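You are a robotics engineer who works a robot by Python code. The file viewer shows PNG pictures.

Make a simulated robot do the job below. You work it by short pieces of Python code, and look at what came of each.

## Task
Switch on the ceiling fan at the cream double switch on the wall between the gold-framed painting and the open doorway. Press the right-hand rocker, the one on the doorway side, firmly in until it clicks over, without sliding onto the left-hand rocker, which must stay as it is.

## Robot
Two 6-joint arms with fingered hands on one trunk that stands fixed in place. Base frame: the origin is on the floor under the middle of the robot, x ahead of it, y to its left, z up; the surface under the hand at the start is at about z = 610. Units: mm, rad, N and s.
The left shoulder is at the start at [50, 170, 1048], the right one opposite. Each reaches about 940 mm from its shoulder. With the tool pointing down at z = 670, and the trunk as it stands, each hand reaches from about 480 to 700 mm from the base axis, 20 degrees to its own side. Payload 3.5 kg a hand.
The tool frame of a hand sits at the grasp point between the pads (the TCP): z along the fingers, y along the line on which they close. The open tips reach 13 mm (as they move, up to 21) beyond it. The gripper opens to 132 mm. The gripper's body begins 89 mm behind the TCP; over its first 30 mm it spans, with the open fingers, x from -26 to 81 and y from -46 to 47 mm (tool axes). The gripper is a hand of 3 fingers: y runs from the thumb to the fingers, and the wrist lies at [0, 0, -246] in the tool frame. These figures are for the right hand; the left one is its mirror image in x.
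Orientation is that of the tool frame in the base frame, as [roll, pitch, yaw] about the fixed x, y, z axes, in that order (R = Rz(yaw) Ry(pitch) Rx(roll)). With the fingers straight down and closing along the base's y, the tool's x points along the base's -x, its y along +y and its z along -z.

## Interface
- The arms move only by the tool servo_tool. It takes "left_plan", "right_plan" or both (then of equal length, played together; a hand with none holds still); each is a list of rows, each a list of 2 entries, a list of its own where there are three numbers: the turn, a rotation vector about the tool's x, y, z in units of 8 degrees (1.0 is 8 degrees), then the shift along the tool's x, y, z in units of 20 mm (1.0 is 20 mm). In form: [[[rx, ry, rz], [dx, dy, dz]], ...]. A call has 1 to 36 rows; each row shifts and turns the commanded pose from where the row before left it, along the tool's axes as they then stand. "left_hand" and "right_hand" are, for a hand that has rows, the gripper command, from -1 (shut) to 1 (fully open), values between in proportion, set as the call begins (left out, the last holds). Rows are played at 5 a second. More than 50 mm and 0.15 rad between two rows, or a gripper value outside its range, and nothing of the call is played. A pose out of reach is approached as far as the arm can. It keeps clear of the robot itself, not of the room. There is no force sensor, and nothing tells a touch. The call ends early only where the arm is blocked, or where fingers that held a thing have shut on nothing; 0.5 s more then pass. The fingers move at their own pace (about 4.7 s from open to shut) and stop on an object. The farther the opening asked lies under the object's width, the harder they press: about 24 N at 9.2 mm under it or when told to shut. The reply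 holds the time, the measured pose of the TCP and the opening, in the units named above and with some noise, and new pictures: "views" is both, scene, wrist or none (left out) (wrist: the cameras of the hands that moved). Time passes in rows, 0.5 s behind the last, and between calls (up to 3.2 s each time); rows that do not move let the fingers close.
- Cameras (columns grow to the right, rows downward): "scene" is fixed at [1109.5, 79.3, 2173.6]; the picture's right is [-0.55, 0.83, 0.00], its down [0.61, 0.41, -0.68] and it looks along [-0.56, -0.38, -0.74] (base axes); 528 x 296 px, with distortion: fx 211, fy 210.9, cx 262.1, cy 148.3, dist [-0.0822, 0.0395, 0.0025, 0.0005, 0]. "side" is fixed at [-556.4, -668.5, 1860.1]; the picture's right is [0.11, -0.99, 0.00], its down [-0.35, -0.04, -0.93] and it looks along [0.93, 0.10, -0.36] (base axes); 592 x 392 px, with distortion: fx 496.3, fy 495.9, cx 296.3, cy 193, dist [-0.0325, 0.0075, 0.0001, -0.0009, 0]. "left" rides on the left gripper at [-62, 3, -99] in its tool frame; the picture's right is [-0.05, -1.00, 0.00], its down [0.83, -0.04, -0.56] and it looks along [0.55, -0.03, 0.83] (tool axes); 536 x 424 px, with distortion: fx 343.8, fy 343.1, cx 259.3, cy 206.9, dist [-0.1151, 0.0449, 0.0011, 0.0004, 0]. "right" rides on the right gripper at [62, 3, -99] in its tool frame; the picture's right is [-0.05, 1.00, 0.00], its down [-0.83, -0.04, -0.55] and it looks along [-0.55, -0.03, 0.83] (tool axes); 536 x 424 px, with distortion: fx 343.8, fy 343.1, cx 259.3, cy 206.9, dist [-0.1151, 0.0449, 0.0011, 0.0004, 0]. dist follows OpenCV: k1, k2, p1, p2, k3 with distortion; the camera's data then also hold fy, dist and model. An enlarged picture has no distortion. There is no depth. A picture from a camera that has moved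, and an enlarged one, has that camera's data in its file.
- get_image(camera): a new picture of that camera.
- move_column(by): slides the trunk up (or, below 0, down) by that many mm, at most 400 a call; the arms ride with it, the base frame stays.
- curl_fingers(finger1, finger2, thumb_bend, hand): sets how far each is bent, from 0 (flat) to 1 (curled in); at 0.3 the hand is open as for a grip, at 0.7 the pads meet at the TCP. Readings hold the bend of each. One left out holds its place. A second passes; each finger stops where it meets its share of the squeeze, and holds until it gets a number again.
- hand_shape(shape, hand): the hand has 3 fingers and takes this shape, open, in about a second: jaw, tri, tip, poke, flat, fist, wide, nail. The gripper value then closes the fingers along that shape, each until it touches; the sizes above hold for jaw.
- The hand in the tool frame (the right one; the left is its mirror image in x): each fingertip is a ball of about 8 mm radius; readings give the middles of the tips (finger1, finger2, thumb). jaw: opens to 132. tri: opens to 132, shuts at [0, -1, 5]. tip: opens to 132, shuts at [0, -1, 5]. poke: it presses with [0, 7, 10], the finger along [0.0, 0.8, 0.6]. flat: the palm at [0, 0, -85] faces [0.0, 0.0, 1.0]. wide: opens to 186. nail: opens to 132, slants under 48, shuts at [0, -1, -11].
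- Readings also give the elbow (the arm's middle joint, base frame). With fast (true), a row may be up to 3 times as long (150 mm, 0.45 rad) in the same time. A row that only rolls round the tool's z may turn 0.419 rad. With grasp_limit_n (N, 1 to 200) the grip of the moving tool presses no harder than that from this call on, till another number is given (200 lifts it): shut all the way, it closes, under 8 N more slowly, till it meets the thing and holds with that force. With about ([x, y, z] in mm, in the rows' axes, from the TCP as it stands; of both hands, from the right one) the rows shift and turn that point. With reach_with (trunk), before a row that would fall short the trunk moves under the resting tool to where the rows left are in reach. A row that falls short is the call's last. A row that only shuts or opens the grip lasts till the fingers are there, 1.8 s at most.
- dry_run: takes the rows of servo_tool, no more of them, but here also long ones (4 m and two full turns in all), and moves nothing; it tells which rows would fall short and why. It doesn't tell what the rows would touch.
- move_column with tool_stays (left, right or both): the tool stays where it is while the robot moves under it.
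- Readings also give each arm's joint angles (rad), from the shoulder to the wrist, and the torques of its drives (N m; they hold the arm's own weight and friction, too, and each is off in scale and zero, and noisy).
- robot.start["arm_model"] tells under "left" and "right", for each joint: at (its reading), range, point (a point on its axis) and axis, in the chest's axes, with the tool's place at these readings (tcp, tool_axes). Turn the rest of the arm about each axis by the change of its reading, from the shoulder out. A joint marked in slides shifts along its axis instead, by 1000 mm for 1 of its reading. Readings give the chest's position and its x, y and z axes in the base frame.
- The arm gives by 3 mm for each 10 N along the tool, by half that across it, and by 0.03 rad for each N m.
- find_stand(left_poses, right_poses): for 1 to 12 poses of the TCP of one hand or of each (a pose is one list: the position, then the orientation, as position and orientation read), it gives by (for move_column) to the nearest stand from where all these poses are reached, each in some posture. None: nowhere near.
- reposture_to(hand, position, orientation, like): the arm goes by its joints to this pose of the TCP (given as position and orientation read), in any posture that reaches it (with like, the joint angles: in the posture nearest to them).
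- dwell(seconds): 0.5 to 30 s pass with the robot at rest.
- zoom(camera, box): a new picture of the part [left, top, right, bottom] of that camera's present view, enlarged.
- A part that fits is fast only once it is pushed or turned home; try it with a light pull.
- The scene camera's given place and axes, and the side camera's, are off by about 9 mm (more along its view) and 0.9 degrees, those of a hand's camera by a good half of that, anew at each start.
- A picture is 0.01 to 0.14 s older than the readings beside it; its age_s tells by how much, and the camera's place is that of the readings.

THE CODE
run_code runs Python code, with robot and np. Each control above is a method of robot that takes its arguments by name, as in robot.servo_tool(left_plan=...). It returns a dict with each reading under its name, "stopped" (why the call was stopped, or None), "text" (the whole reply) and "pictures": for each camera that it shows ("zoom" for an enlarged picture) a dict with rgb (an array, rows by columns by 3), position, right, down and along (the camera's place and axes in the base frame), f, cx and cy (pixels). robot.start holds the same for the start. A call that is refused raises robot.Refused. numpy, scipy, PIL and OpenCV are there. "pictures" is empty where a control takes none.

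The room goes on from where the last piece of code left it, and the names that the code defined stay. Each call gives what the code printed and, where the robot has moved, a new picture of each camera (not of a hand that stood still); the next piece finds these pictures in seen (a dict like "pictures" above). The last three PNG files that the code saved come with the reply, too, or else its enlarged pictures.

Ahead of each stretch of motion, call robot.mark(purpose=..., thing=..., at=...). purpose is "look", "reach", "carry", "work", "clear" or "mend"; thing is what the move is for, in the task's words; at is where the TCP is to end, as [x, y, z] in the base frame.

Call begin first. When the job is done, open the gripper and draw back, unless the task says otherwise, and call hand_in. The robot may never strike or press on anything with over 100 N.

Request:
begin()

```text
The code runs in /workdir/runs/start0.
time_s: 0.0
left_position: [682.8, 169.8, 1088.0]
left_orientation: [-3.141, 0.0, -3.141]
left_grip_width: 132.0
left_shape: jaw
left_bend: [0.3, 0.3, 0.3]
left_fingertips: [[-11.7, 73.8, 4.8], [12.1, 74.1, 4.8], [0.7, -74.9, 4.2]]
left_joint angles: [0.0, 1.997, 0.0, 0.274, 0.0, -1.997, 1.571]
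left_joint torques: [-0.1, 11.79, 0.8, 13.32, -0.27, 0.08, 0.03]
left_elbow: [590.5, 169.1, 1294.6]
right_position: [682.6, -169.8, 1079.0]
right_orientation: [3.141, 0.0, -3.14]
right_grip_width: 131.8
right_shape: jaw
right_bend: [0.3, 0.3, 0.3]
right_fingertips: [[11.8, 74.1, 4.9], [-12.8, 74.2, 4.9], [0.4, -74.8, 4.7]]
right_joint angles: [0.0, 1.986, 0.0, 0.271, 0.0, -1.986, -1.571]
right_joint torques: [-1.46, 11.89, -1.61, 9.24, 0.08, -0.17, -0.04]
right_elbow: [589.9, -168.8, 1287.0]
trunk travel left (down, up): [-533.0, 177.0]
chest position: [0.2, -0.4, 1047.3]
chest axes: [[1.0, 0.0, -0.0004], [0.0, 1.0, 0.0], [0.0004, 0.0, 1.0]]
at 0 s; pictures: scene, right, left, side
```

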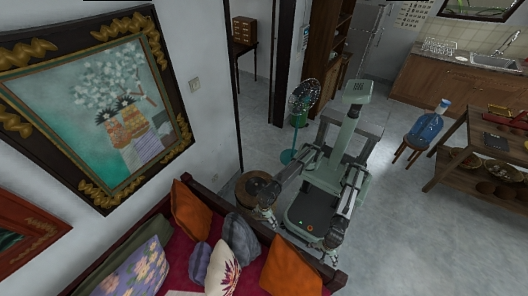

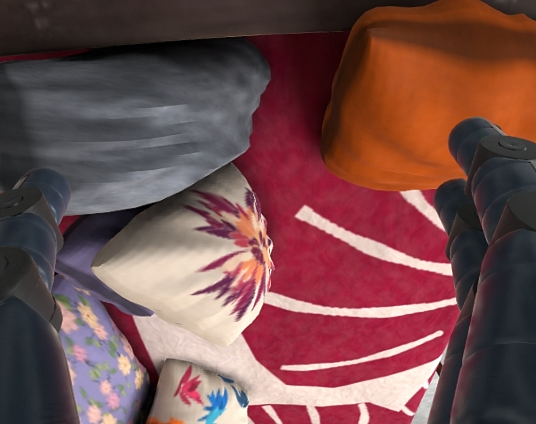

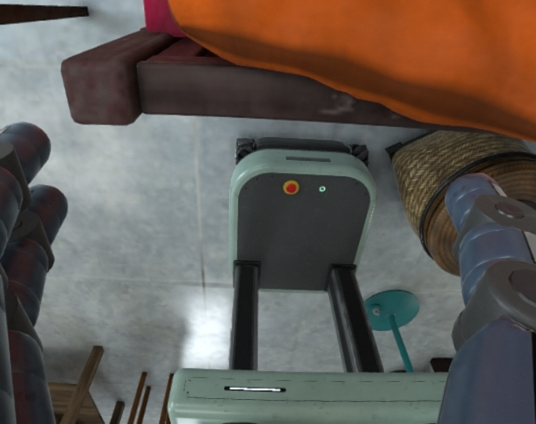

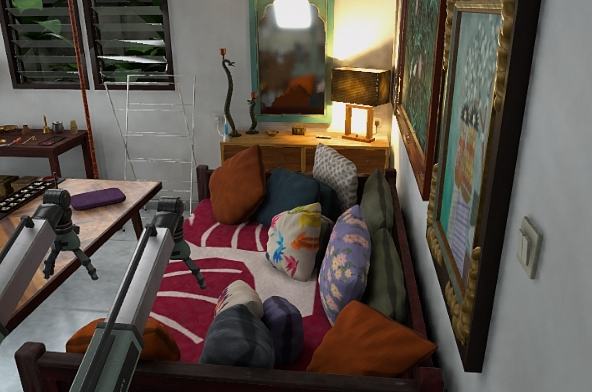

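```python
from PIL import Image
import json
print(robot.start.keys())
print(json.dumps(robot.start["arm_model"], default=str))
z1=robot.zoom(camera="scene", box=[175,65,215,105])
z2=robot.zoom(camera="side", box=[490,205,570,285])
for n,z in (("z1",z1),("z2",z2)):
    p=z["pictures"]["zoom"]
    print({k:v for k,v in p.items() if k!="rgb"}, p["rgb"].shape)
    Image.fromarray(p["rgb"]).save(n+".png")
```

```text
dict_keys(['stopped', 'text', 'time_s', 'left_position', 'left_orientation', 'left_grip_width', 'left_shape', 'left_bend', 'left_fingertips', 'left_joint angles', 'left_joint torques', 'left_elbow', 'right_position', 'right_orientation', 'right_grip_width', 'right_shape', 'right_bend', 'right_fingertips', 'right_joint angles', 'right_joint torques', 'right_elbow', 'trunk travel left (down, up)', 'chest position', 'chest axes', 'pictures', 'arm_model'])
{"left": {"at": [0.0, 1.99735, 0.00017, 0.27471, 0.0, -1.99718, 1.5708], "range": [[-1.8675, 1.8675], [0.66323, 2.40855], [0.0, 0.0], [0.0, 0.27925], [-2.86234, 2.86234], [-2.00713, 2.00713], [-3.00197, 3.00197]], "point": [[49.6, 170.0, -129.3], [49.6, 170.0, 0.7], [322.7, 170.0, 125.0], [590.8, 170.0, 247.0], [590.8, 170.0, 247.0], [681.9, 170.0, 288.4], [681.9, 170.0, 223.4]], "axis": [[-0.0004, 0.0, 1.0], [0.0, -1.0, 0.0], [0.0, 0.0, 0.0], [0.9102, 0.0, 0.4141], [-0.9102, 0.0, -0.4141], [0.0, -1.0, 0.0], [-0.0005, 0.0, 1.0]], "slides": [false, false, false, true, false, false, false], "tcp": [682.0, 170.0, 42.0], "tool_axes": [[-1.0, 0.0, -0.0005], [0.0, 1.0, 0.0], [0.0005, 0.0, -1.0]]}, "right": {"at": [0.0, 1.98618, 0.0, 0.2707, 0.0, -1.98618, -1.5708], "range": [[-1.8675, 1.8675], [0.66323, 2.40855], [0.0, 0.0], [0.0, 0.27925], [-2.86234, 2.86234], [-2.00713, 2.00713], [-3.00197, 3.00197]], "point": [[49.6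, -170.0, -129.3], [49.6, -170.0, 0.7], [324.0, -170.0, 121.9], [590.0, -170.0, 239.3], [590.0, -170.0, 239.3], [681.4, -170.0, 279.7], [681.5, -170.0, 214.7]], "axis": [[0.0004, 0.0, -1.0], [0.0, -1.0, 0.0], [0.0, 0.0, 0.0], [0.9148, 0.0, 0.4038], [0.9148, 0.0, 0.4038], [0.0, -1.0, 0.0001], [0.0004, -0.0001, -1.0]], "slides": [false, false, false, true, false, false, false], "tcp": [681.5, -170.0, 33.3], "tool_axes": [[-1.0, 0.0001, -0.0004], [0.0001, 1.0, -0.0001], [0.0004, -0.0001, -1.0]]}}
{'position': array([1109.5,   79.3, 2173.6]), 'right': array([-0.5543,  0.8323,  0.    ]), 'down': array([ 0.6124,  0.4079, -0.6772]), 'along': array([-0.5636, -0.3754, -0.7358]), 'f': 1487.0, 'cx': 746.7, 'cy': 604.2, 'age_s': 0.05} (296, 528, 3)
{'position': array([-556.4, -668.5, 1860.1]), 'right': array([ 0.1122, -0.9937,  0.    ]), 'down': array([-0.3531, -0.0399, -0.9347]), 'along': array([ 0.9288,  0.1049, -0.3553]), 'f': 2403.1, 'cx': -846.4, 'cy': -58.6, 'age_s': 0.027} (393, 592, 3)
at 0 s; pictures: z1.png, z2.png
```

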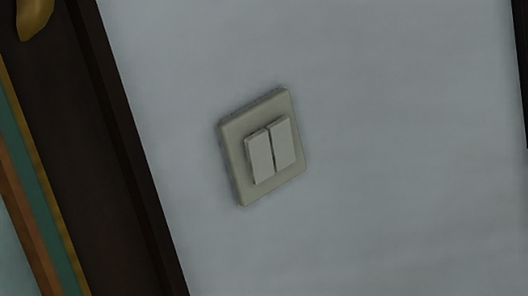

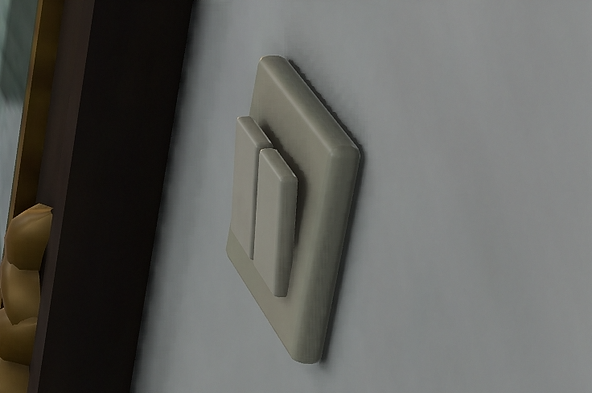

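```python
z1=robot.zoom(camera="scene", box=[183,74,207,96])
p1=z1["pictures"]["zoom"]; p2=z2["pictures"]["zoom"]
print({k:v for k,v in p1.items() if k!="rgb"}, p1["rgb"].shape)
Image.fromarray(p1["rgb"]).resize((528*2,296*2),Image.LANCZOS).save("z1.png")
Image.fromarray(p2["rgb"]).resize((592*2,393*2),Image.LANCZOS).save("z2.png")
s=robot.get_image(camera="scene")["pictures"]["scene"]
Image.fromarray(s["rgb"]).resize((528*3,296*3),Image.LANCZOS).save("s.png")
```

```text
{'position': array([1109.5,   79.3, 2173.6]), 'right': array([-0.5543,  0.8323,  0.    ]), 'down': array([ 0.6124,  0.4079, -0.6772]), 'along': array([-0.5636, -0.3754, -0.7358]), 'f': 2701.7, 'cx': 1139.0, 'cy': 975.3, 'age_s': 0.05} (296, 528, 3)
at 0 s; pictures: z1.png, z2.png, s.png
```

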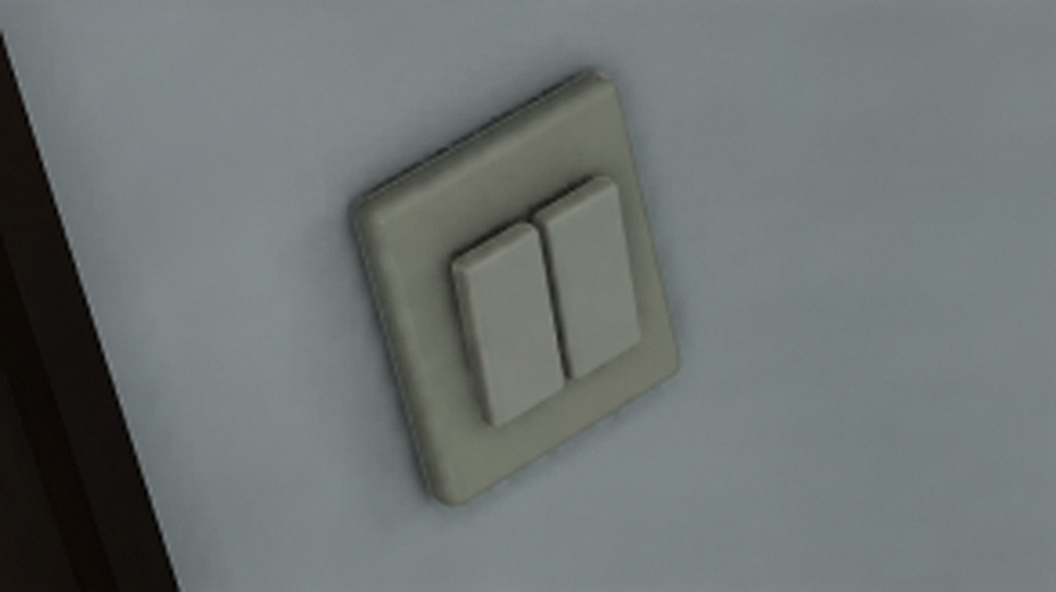

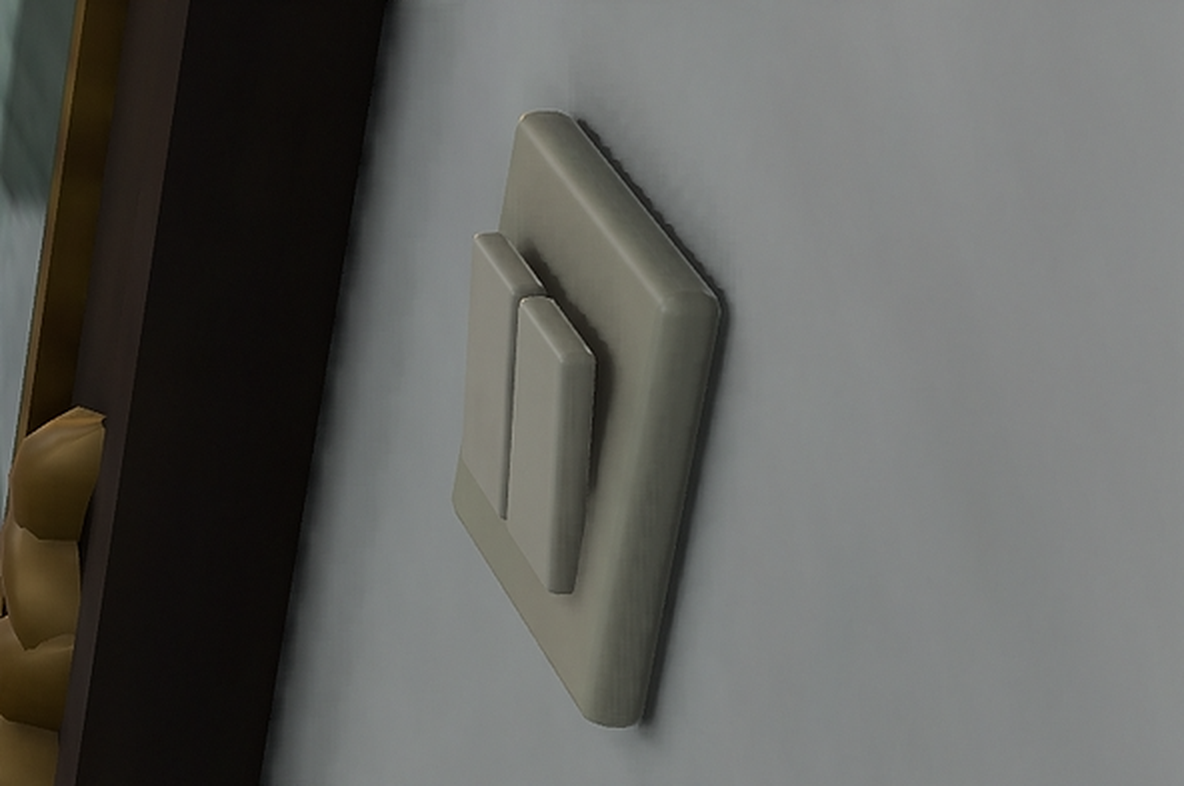

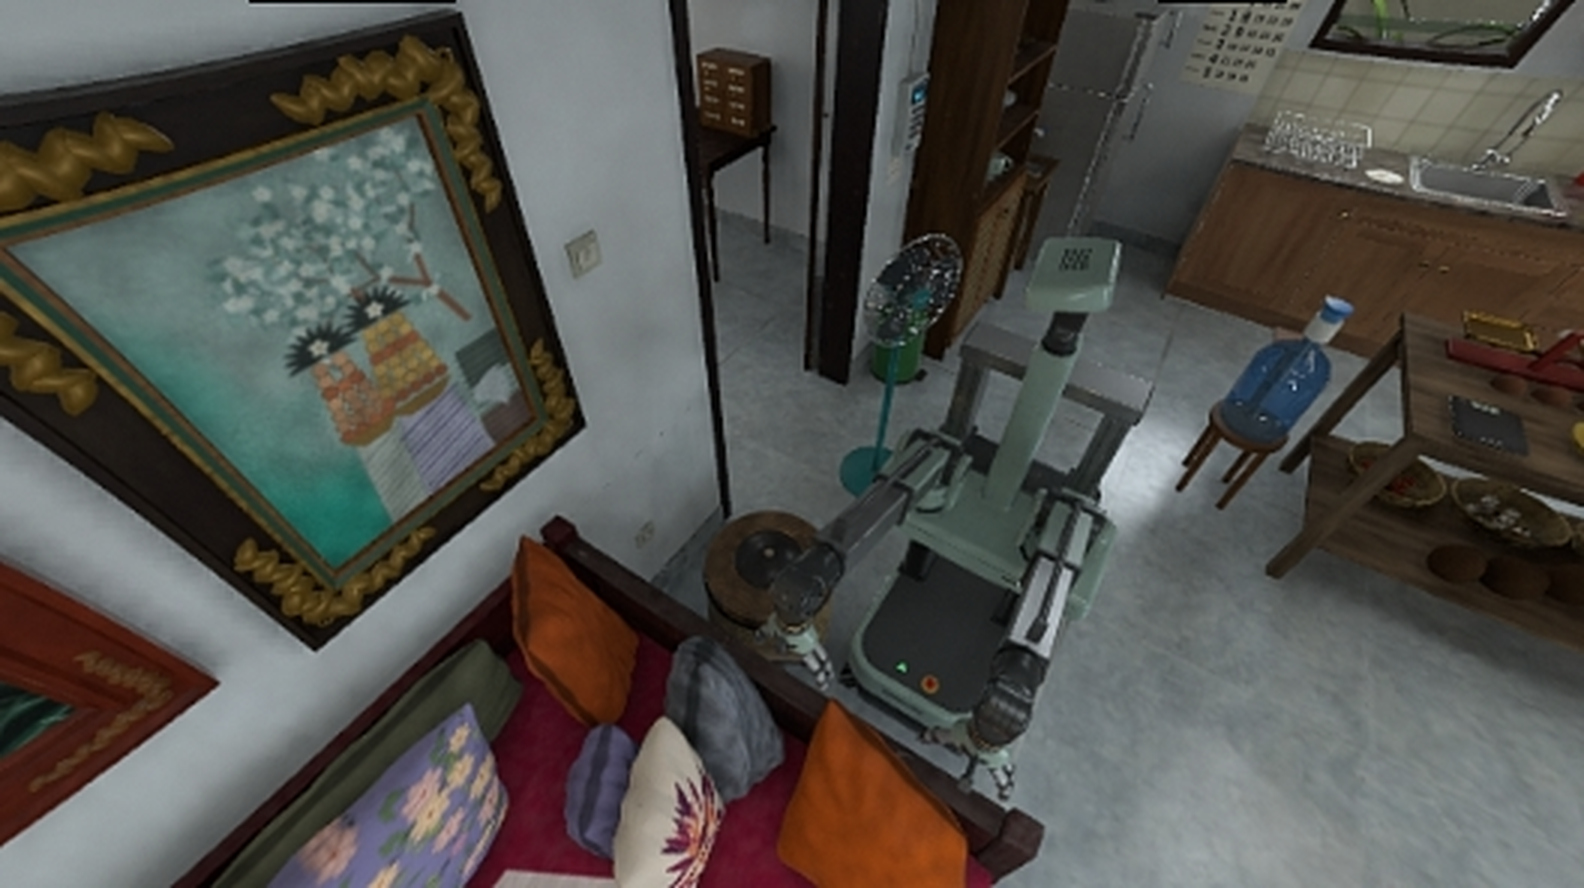

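```python
def ray(p,u,v):
    d=p["along"]+p["right"]*(u-p["cx"])/p["f"]+p["down"]*(v-p["cy"])/p["f"]
    return np.array(p["position"],float), d/np.linalg.norm(d)
def tri(rays):
    A=np.zeros((3,3));b=np.zeros(3)
    for o,d in rays:
        M=np.eye(3)-np.outer(d,d);A+=M;b+=M@o
    x=np.linalg.solve(A,b)
    return x,[np.linalg.norm(np.cross(x-o,d)) for o,d in rays]
pts={"L_tl":((462,270),(476,238)),"L_tr":((533,229),(516,297)),"L_bl":((494,428),(463,459)),"L_br":((565,384),(503,519)),
"R_tl":((545,223),(521,301)),"R_tr":((614,184),(564,360)),"R_bl":((575,380),(509,522)),"R_br":((641,337),(551,592)),
"P_tl":((375,222),(520,120)),"P_tr":((613,85),(665,305)),"P_bl":((455,505),(452,503)),"P_br":((680,368),(590,718))}
W={}
for k,(a,b) in pts.items():
    x,e=tri([ray(p1,a[0]/2-.25,a[1]/2-.25),ray(p2,b[0]/2-.25,b[1]/2-.25)])
    W[k]=x;print(k,x.round(1),np.round(e,1))
```

```text
L_tl [ 335.2 -990.2 1460.1] [3.8 3.8]
L_tr [ 310.6 -990.5 1459.4] [3.6 3.6]
L_bl [ 334.9 -995.2 1412.7] [3.5 3.5]
L_br [ 309.7 -995.2 1412.8] [3.5 3.5]
R_tl [ 307.1 -990.1 1459.9] [4. 4.]
R_tr [ 282.8 -990.3 1459.5] [4.1 4.1]
R_bl [ 306.9 -995.  1413.2] [4.1 4.1]
R_br [ 281.8 -995.7 1412.4] [3.3 3.3]
P_tl [ 350.2 -999.6 1478.4] [4.7 4.7]
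P_tr [  268.2 -1000.   1477.9] [4.5 4.5]
P_bl [  349.4 -1000.   1395.6] [3.3 3.3]
P_br [  267.5 -1001.1  1394.2] [3.3 3.3]
at 0 s; pictures: none, as the robot has not moved
```

```python
robot.mark(purpose="reach", thing="right-hand rocker of the cream double switch", at=[295,-980,1450])
r=robot.hand_shape(shape="poke", hand="right")
print(r["text"])
za=robot.zoom(camera="side", box=[135,195,235,300])["pictures"]["zoom"]
zb=robot.zoom(camera="scene", box=[240,180,300,240])["pictures"]["zoom"]
Image.fromarray(za["rgb"]).resize((592*2,393*2),Image.LANCZOS).save("a.png")
Image.fromarray(zb["rgb"]).resize((528*2,296*2),Image.LANCZOS).save("b.png")
```

```text
time_s: 1.6
left_position: [683.2, 169.8, 1088.1]
left_orientation: [-3.141, 0.0, -3.141]
left_grip_width: 132.0
left_shape: jaw
left_bend: [0.3, 0.3, 0.3]
left_fingertips: [[-11.7, 73.8, 4.8], [12.1, 74.1, 4.8], [0.7, -74.9, 4.2]]
left_joint angles: [0.0, 1.997, 0.0, 0.276, 0.0, -1.997, 1.571]
left_joint torques: [-0.13, 11.71, 0.66, 13.58, -0.27, 0.06, 0.0]
left_elbow: [592.9, 172.8, 1295.1]
right_position: [683.0, -169.8, 1079.1]
right_orientation: [3.141, -0.002, -3.14]
right_grip_width: 0.0
right_shape: poke
right_bend: [0.72, 0.72, 1.0]
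right_fingertips: [[11.8, 17.4, -17.8], [-12.3, 16.9, -18.7], [0.5, 24.8, -15.4]]
right_joint angles: [0.0, 1.986, 0.0, 0.271, 0.0, -1.986, -1.571]
right_joint torques: [-1.33, 11.8, -1.54, 9.03, 0.12, -0.15, -0.02]
right_elbow: [591.3, -171.8, 1284.7]
trunk travel left (down, up): [-533.0, 177.0]
chest position: [0.2, -0.4, 1047.3]
chest axes: [[1.0, 0.0, -0.0004], [0.0, 1.0, 0.0], [0.0004, 0.0, 1.0]]
at 2 s; pictures: scene, right, side, a.png, b.png
```

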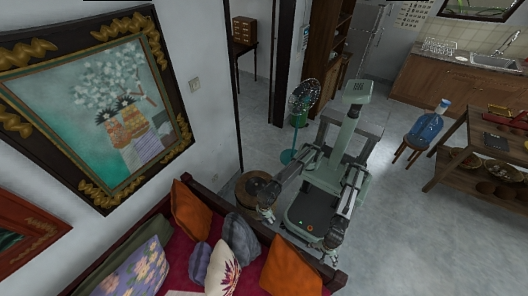

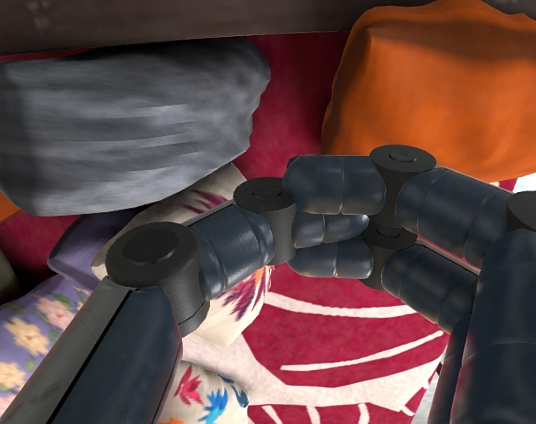

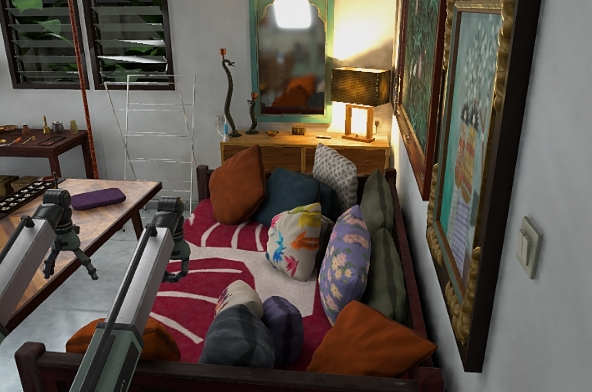

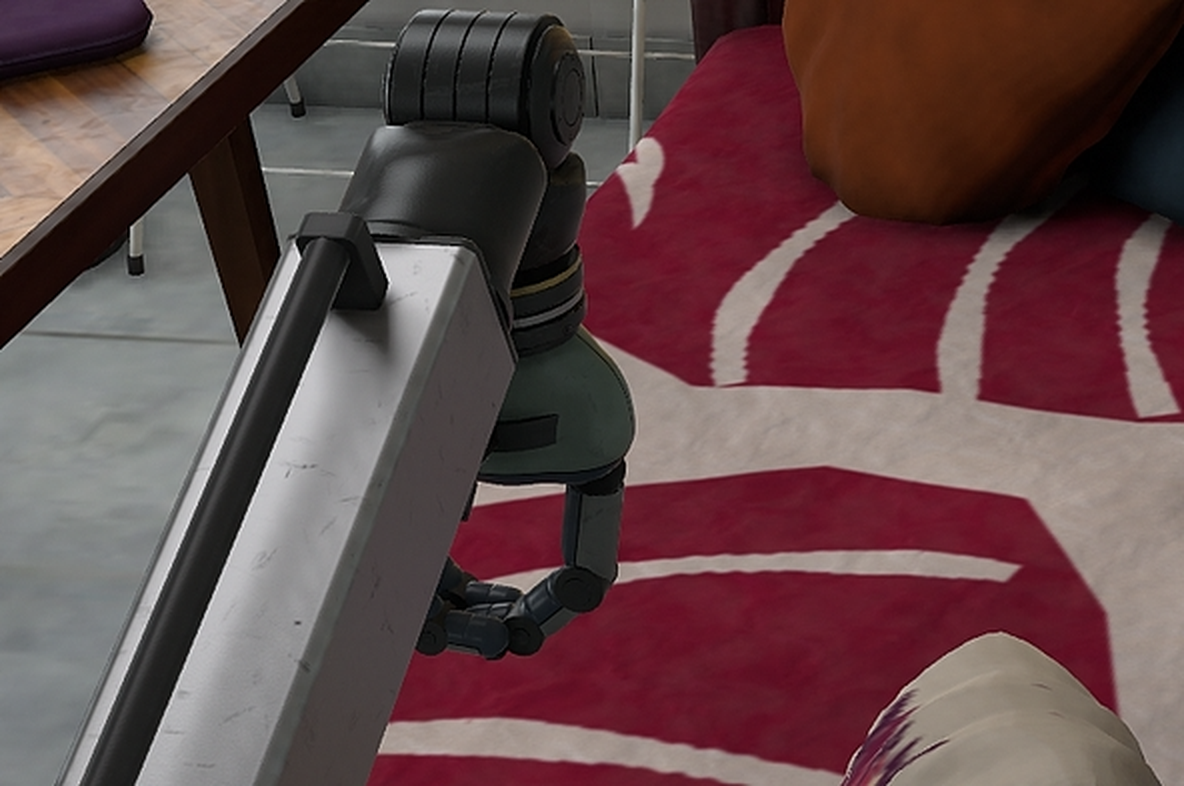

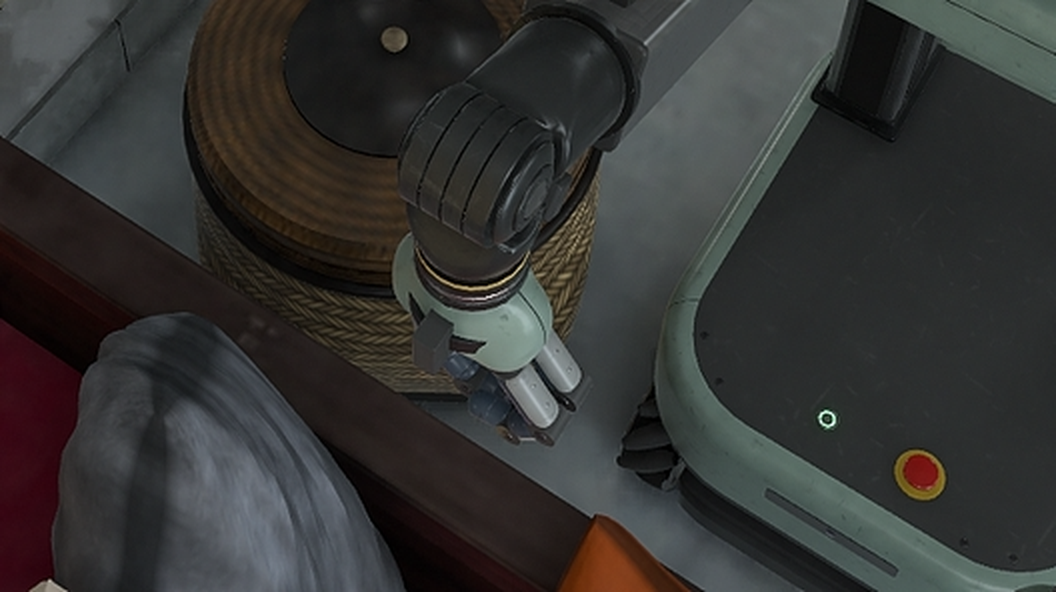

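```python
r=robot.get_image(camera="right")
print(r["text"])
print(r.keys())
Image.fromarray(r["pictures"]["right"]["rgb"]).resize((536*2,424*2),Image.LANCZOS).save("a.png")
print({k:v for k,v in r["pictures"]["right"].items() if k!="rgb"})
```

```text
taken
dict_keys(['stopped', 'text', 'taken', 'pictures'])
{'position': array([ 620. , -166.8, 1179.5]), 'right': array([ 0.0522,  0.9986, -0.0013]), 'down': array([ 0.8308, -0.0426,  0.555 ]), 'along': array([ 0.5541, -0.0301, -0.8319]), 'f': 343.8, 'cx': 259.3, 'cy': 206.9, 'fy': 343.1, 'dist': array([-0.1151,  0.0449,  0.0011,  0.0004,  0.    ]), 'model': 'radial', 'age_s': 0.029}
at 2 s; pictures: a.png
```

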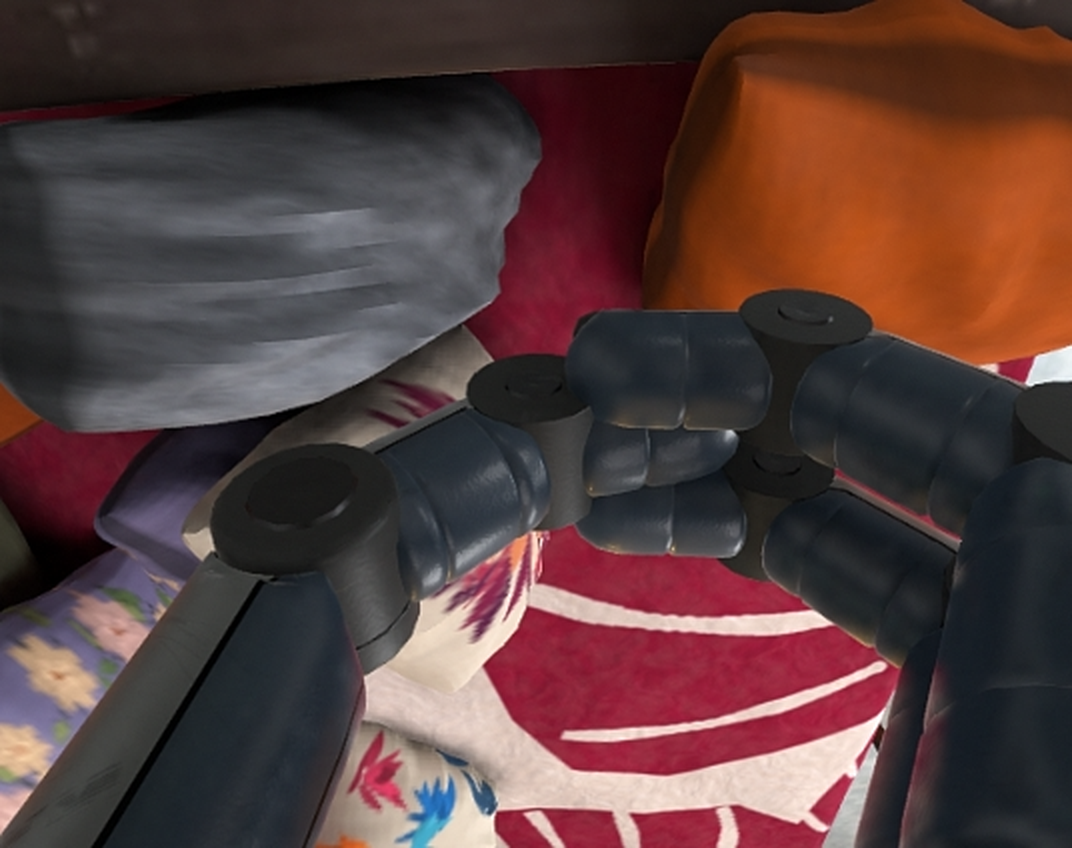

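```python
r=robot.curl_fingers(thumb_bend=0.55, hand="right")
print({k:r[k] for k in r if k.startswith("right") or k in("stopped","time_s")})
za=robot.zoom(camera="side", box=[135,195,235,300])["pictures"]["zoom"]
Image.fromarray(za["rgb"]).resize((592*2,393*2),Image.LANCZOS).save("a.png")
```

```text
{'stopped': None, 'time_s': 3.5, 'right_position': [681.9, -169.4, 1081.2], 'right_orientation': [3.141, 0.0, -3.14], 'right_grip_width': 0.0, 'right_shape': 'fingers', 'right_bend': [0.75, 0.75, 0.94], 'right_fingertips': [[11.6, 14.4, -24.4], [-12.2, 13.9, -23.6], [0.5, 20.4, -23.7]], 'right_joint angles': [0.0, 1.988, 0.0, 0.271, 0.0, -1.988, -1.571], 'right_joint torques': [-1.76, 12.35, -1.57, 8.97, 0.07, -0.23, 0.0], 'right_elbow': [591.2, -171.4, 1285.1]}
at 4 s; pictures: scene, side, a.png
```

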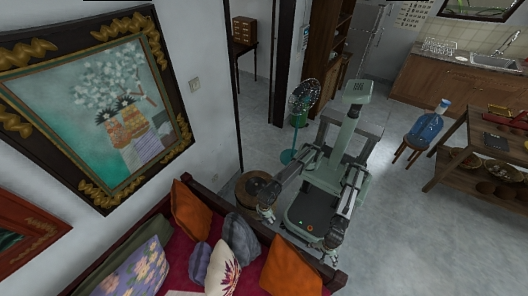

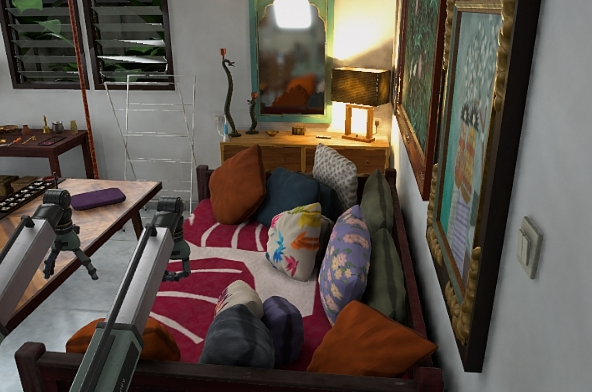

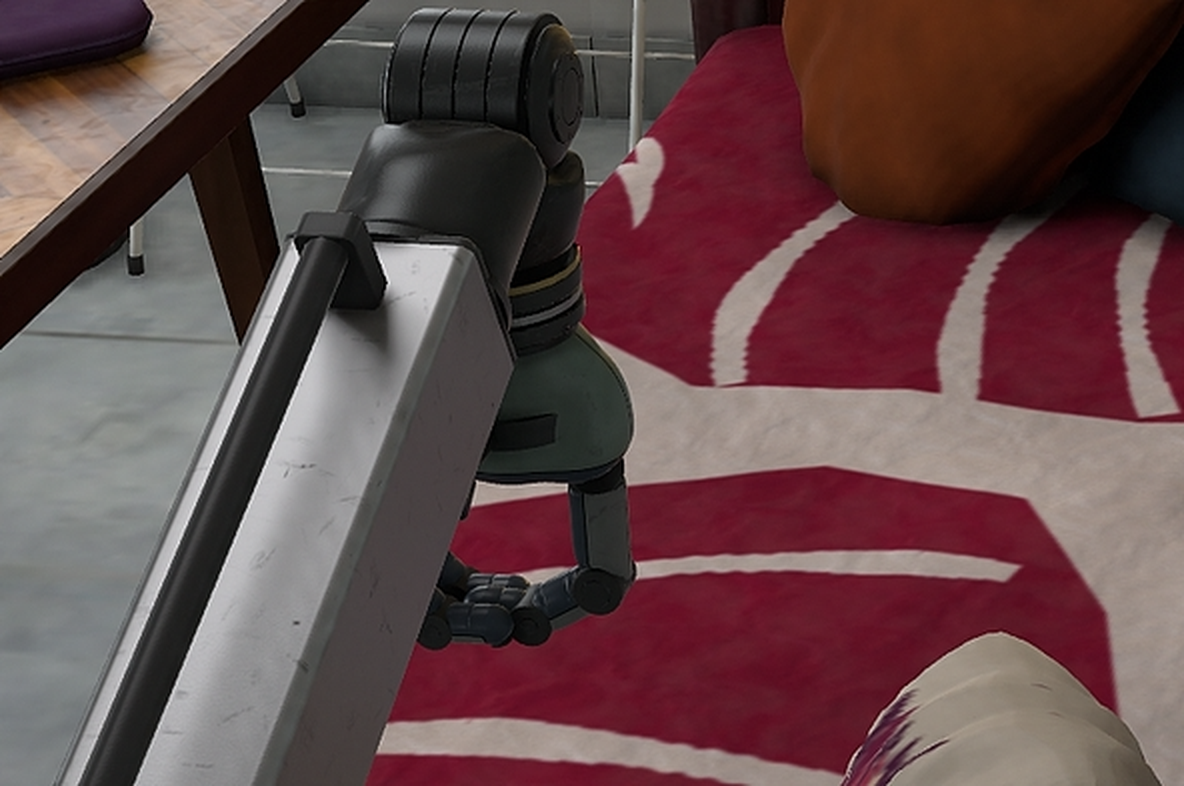

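```python
r=robot.get_image(camera="right")
Image.fromarray(r["pictures"]["right"]["rgb"]).resize((536*2,424*2),Image.LANCZOS).save("a.png")
za=robot.zoom(camera="side", box=[150,240,205,295])["pictures"]["zoom"]
Image.fromarray(za["rgb"]).resize((592*2,393*2),Image.LANCZOS).save("b.png")
```

```text
at 4 s; pictures: a.png, b.png
```

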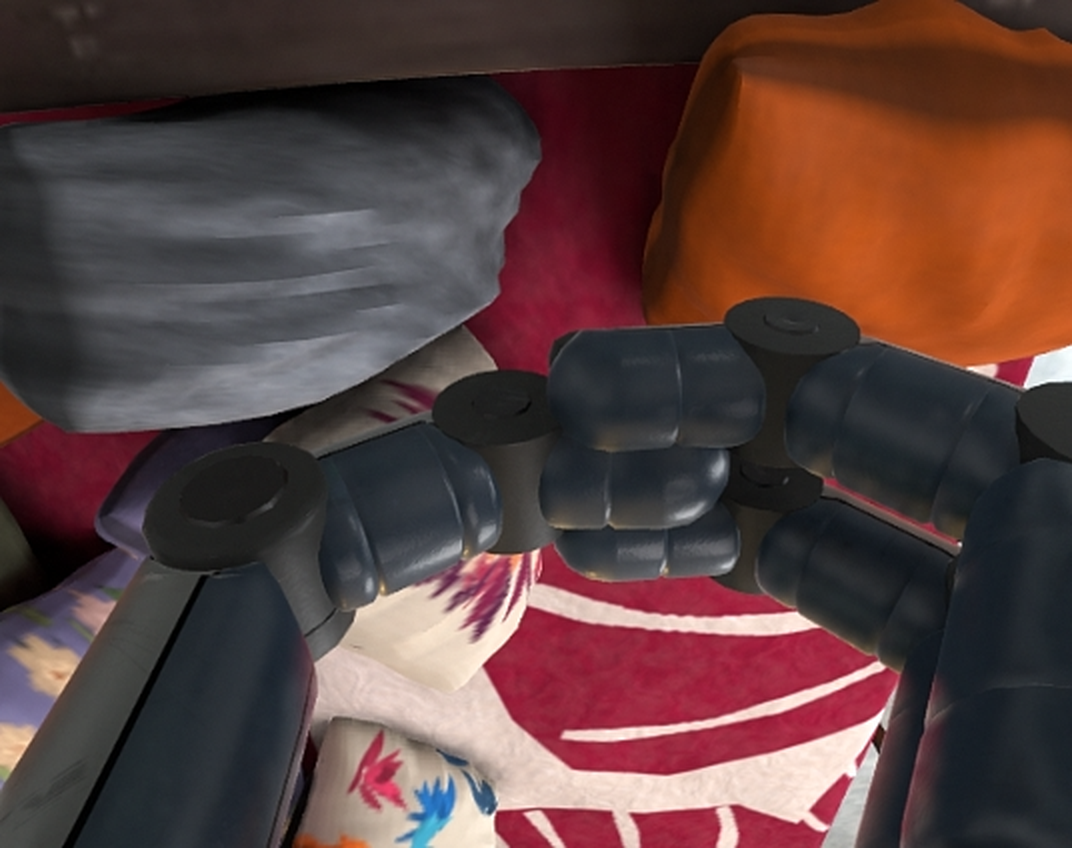

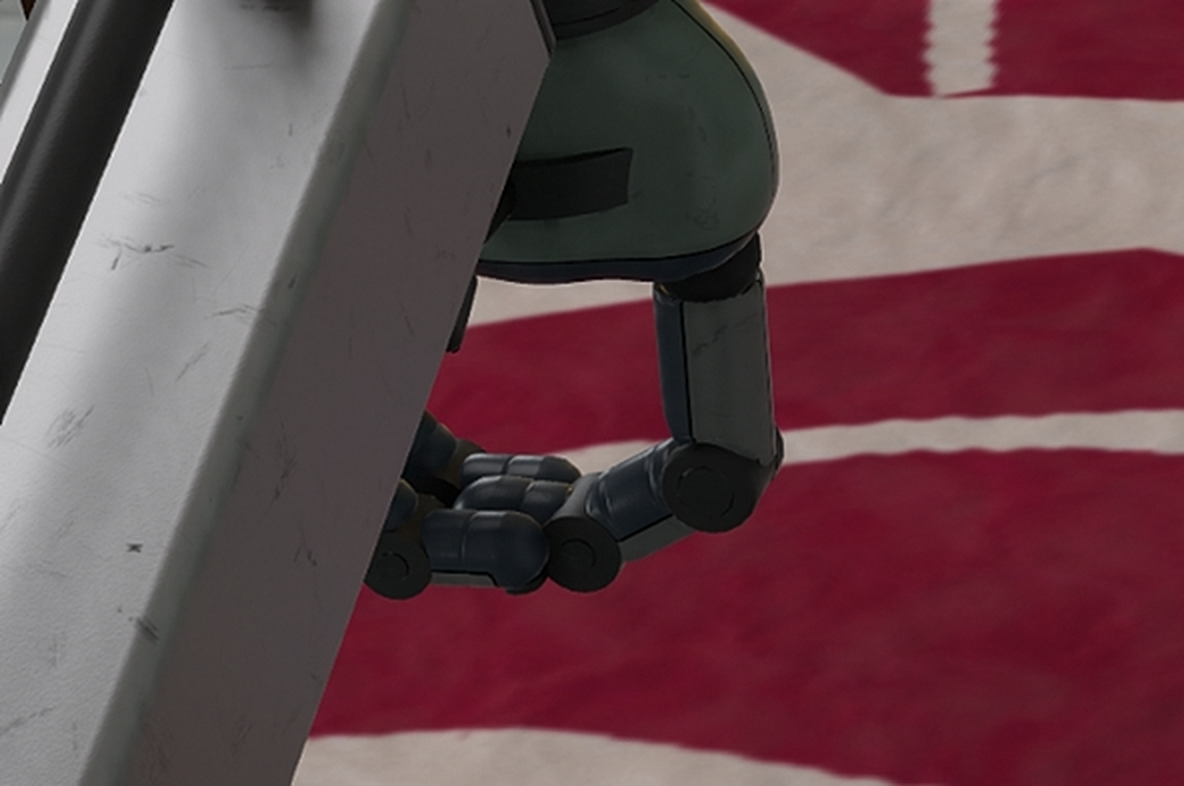

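```python
robot.mark(purpose="mend", thing="one finger out for the right-hand rocker", at=[682,-170,1080])
r=robot.curl_fingers(finger1=0.52, thumb_bend=0.94, hand="right")
print({k:r[k] for k in r if k.startswith("right") or k in("stopped","time_s")})
q=robot.get_image(camera="right")
Image.fromarray(q["pictures"]["right"]["rgb"]).resize((536*2,424*2),Image.LANCZOS).save("a.png")
za=robot.zoom(camera="side", box=[150,240,205,295])["pictures"]["zoom"]
Image.fromarray(za["rgb"]).resize((592*2,393*2),Image.LANCZOS).save("b.png")
```

```text
{'stopped': None, 'time_s': 4.9, 'right_position': [681.9, -169.4, 1081.3], 'right_orientation': [3.141, -0.002, -3.14], 'right_grip_width': 0.7, 'right_shape': 'fingers', 'right_bend': [0.75, 0.75, 0.95], 'right_fingertips': [[12.0, 11.8, -19.0], [-12.2, 13.9, -23.6], [0.6, 22.2, -22.7]], 'right_joint angles': [0.0, 1.988, 0.0, 0.271, 0.0, -1.988, -1.571], 'right_joint torques': [-1.34, 11.81, -1.62, 9.31, 0.07, -0.15, -0.03], 'right_elbow': [591.2, -171.4, 1285.1]}
at 5 s; pictures: scene, side, a.png, b.png
```

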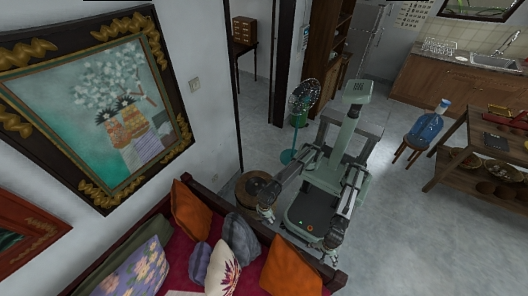

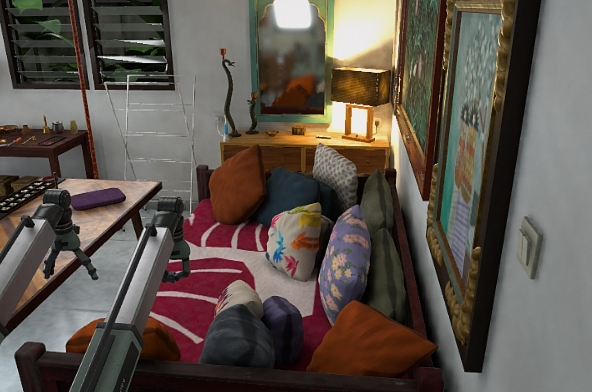

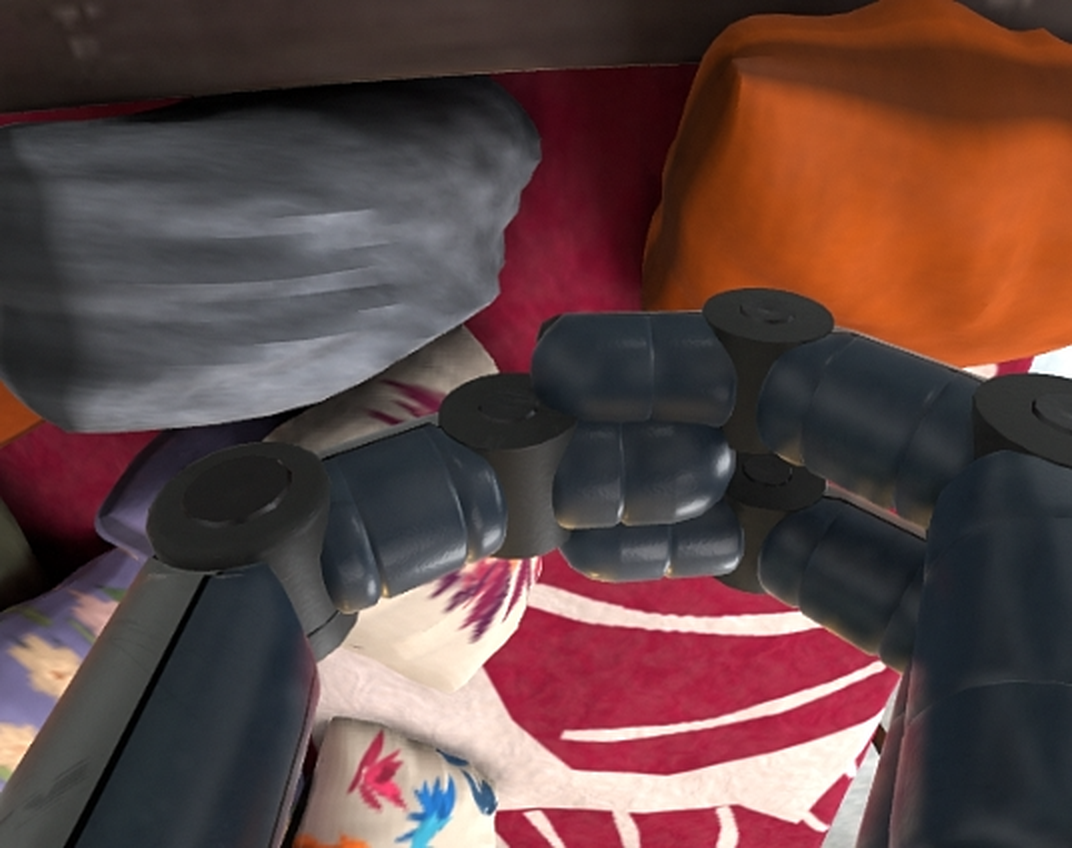

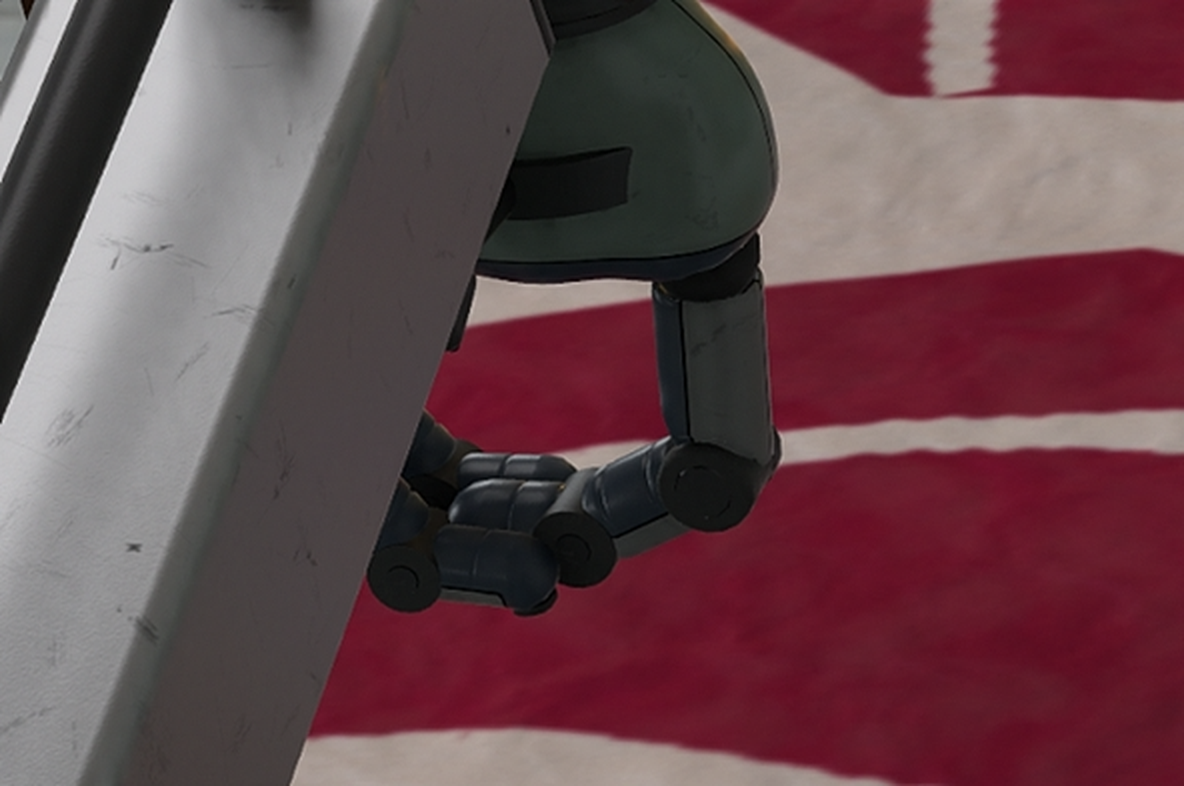

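```python
from scipy.spatial.transform import Rotation as Rot, Slerp
Rg=np.array([[0,0,-1],[1,0,0],[0,-1,0]],float).T
print(np.linalg.det(Rg))
eg=Rot.from_matrix(Rg).as_euler("xyz")
print(robot.find_stand(right_poses=[[252,-980,1462,*eg],[252,-860,1462,*eg]])["text"])
robot.mark(purpose="reach", thing="right-hand rocker of the cream double switch", at=[253,-860,1462])
r=robot.move_column(by=100)
def show(r): print({k:r[k] for k in r if k.startswith("right") or k in("stopped","time_s","chest position")})
show(r)
```

```text
1.0
by: None
{'stopped': None, 'time_s': 6.7, 'right_position': [680.7, -170.0, 1180.2], 'right_orientation': [3.141, -0.002, -3.14], 'right_grip_width': 0.9, 'right_shape': 'fingers', 'right_bend': [0.75, 0.75, 0.95], 'right_fingertips': [[11.7, 12.3, -17.9], [-12.2, 13.9, -23.6], [0.6, 22.2, -22.7]], 'right_joint angles': [0.0, 1.99, 0.0, 0.272, 0.0, -1.991, -1.571], 'right_joint torques': [-1.35, 12.22, -1.55, 9.56, 0.1, -0.19, -0.01], 'right_elbow': [591.9, -169.9, 1384.2], 'chest position': [0.2, 0.1, 1144.6]}
at 7 s; pictures: scene, right, left, side
```

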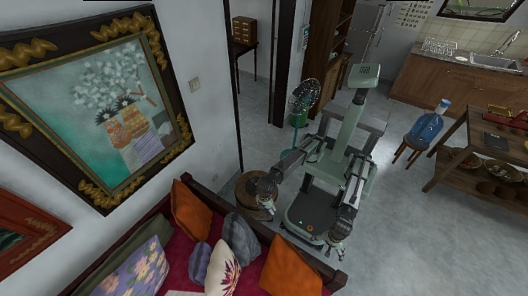

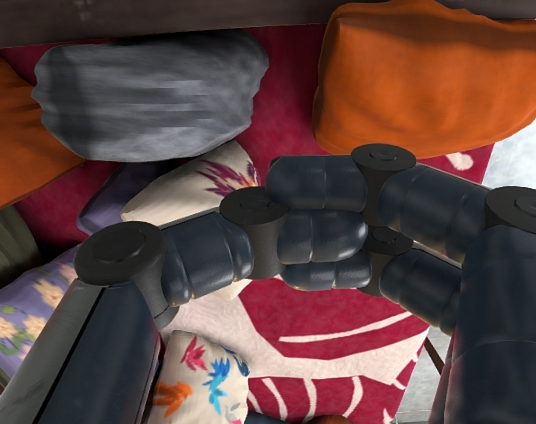

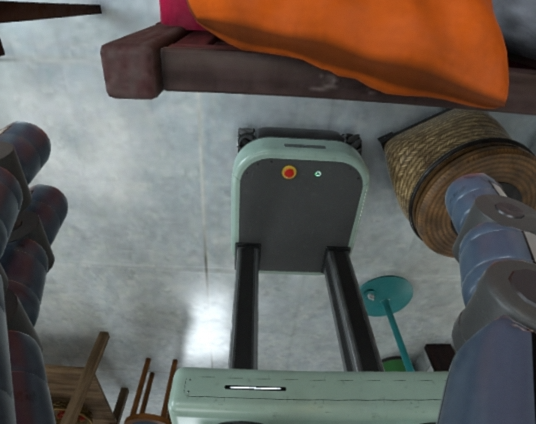

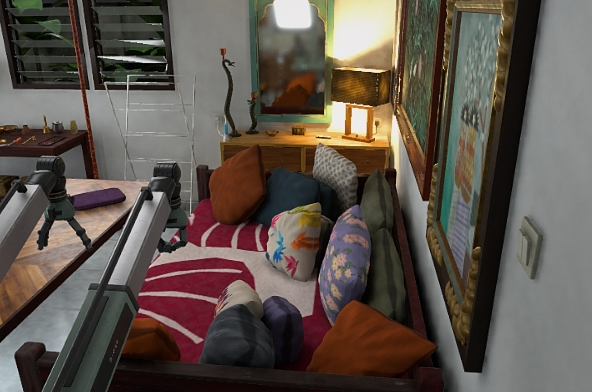

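```python
import warnings; warnings.filterwarnings("ignore")
def pose(r): return np.array(r["right_position"],float), Rot.from_euler("xyz",r["right_orientation"]).as_matrix()
def mkR(az,el,roll=0):
    az,el,roll=np.radians([az,el,roll])
    z=np.array([np.cos(az)*np.cos(el),np.sin(az)*np.cos(el),np.sin(el)])
    y=np.array([-np.sin(az),np.cos(az),0]); x=np.cross(y,z)
    return np.c_[x,y,z]@Rot.from_rotvec([0,0,roll]).as_matrix()
def rows_from(ps,Rs):
    rows=[]
    for i in range(1,len(ps)):
        rv=Rot.from_matrix(Rs[i-1].T@Rs[i]).as_rotvec()
        d=Rs[i-1].T@(ps[i]-ps[i-1])
        rows.append([(np.degrees(rv)/8).tolist(),(d/20).tolist()])
    return rows
print(eg, Rot.from_euler("xyz",eg).as_matrix().round(2), mkR(-90,0).round(2))
tipT=np.array([12,42,13.])
for az in (-90,-80,-70):
  for el in (0,10,25):
    R=mkR(az,el); e=Rot.from_matrix(R).as_euler("xyz")
    out=[]
    for yy in (-990,-930,-870):
        p=np.array([295,yy,1450.])-R@tipT
        out.append(robot.find_stand(right_poses=[[*p,*e]])["text"])
    print(az,el,out)
```

```text
[1.57079633 1.57079633 0.        ] [[ 0.  1.  0.]
 [ 0.  0. -1.]
 [-1.  0.  0.]] [[ 0.  1.  0.]
 [ 0.  0. -1.]
 [-1.  0.  0.]]
-90 0 ['by: None', 'by: 0.0', 'by: 0.0']
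-90 10 ['by: 0.0', 'by: 0.0', 'by: 0.0']
-90 25 ['by: 0.0', 'by: 0.0', 'by: 0.0']
-80 0 ['by: None', 'by: 0.0', 'by: 0.0']
-80 10 ['by: 0.0', 'by: 0.0', 'by: 0.0']
-80 25 ['by: 0.0', 'by: 0.0', 'by: 0.0']
-70 0 ['by: None', 'by: 0.0', 'by: 0.0']
-70 10 ['by: 0.0', 'by: 0.0', 'by: 0.0']
-70 25 ['by: 0.0', 'by: 0.0', 'by: 0.0']
at 7 s; pictures: scene, side
```

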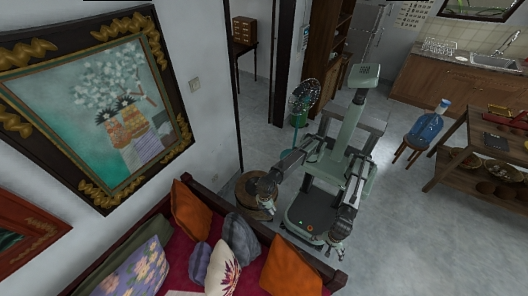

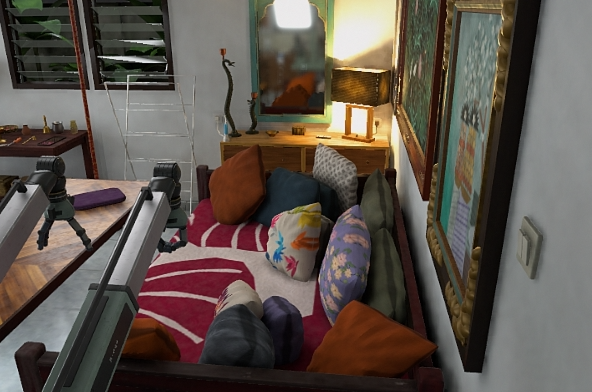

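```python
robot.mark(purpose="mend", thing="one finger out for the right-hand rocker", at=[681,-170,1180])
r=robot.curl_fingers(finger1=0.3, hand="right")
show(r)
q=robot.get_image(camera="right")
Image.fromarray(q["pictures"]["right"]["rgb"]).resize((536*2,424*2),Image.LANCZOS).save("a.png")
```

```text
{'stopped': None, 'time_s': 7.8, 'right_position': [680.7, -169.9, 1180.5], 'right_orientation': [3.141, 0.0, -3.14], 'right_grip_width': 1.0, 'right_shape': 'fingers', 'right_bend': [0.74, 0.75, 0.97], 'right_fingertips': [[11.2, 12.6, -17.3], [-12.2, 14.9, -23.5], [0.4, 22.1, -23.5]], 'right_joint angles': [0.0, 1.991, 0.0, 0.272, 0.0, -1.991, -1.571], 'right_joint torques': [-1.29, 11.94, -1.55, 9.4, 0.08, -0.17, -0.04], 'right_elbow': [591.9, -169.9, 1384.2], 'chest position': [0.3, 0.1, 1144.7]}
at 8 s; pictures: scene, side, a.png
```

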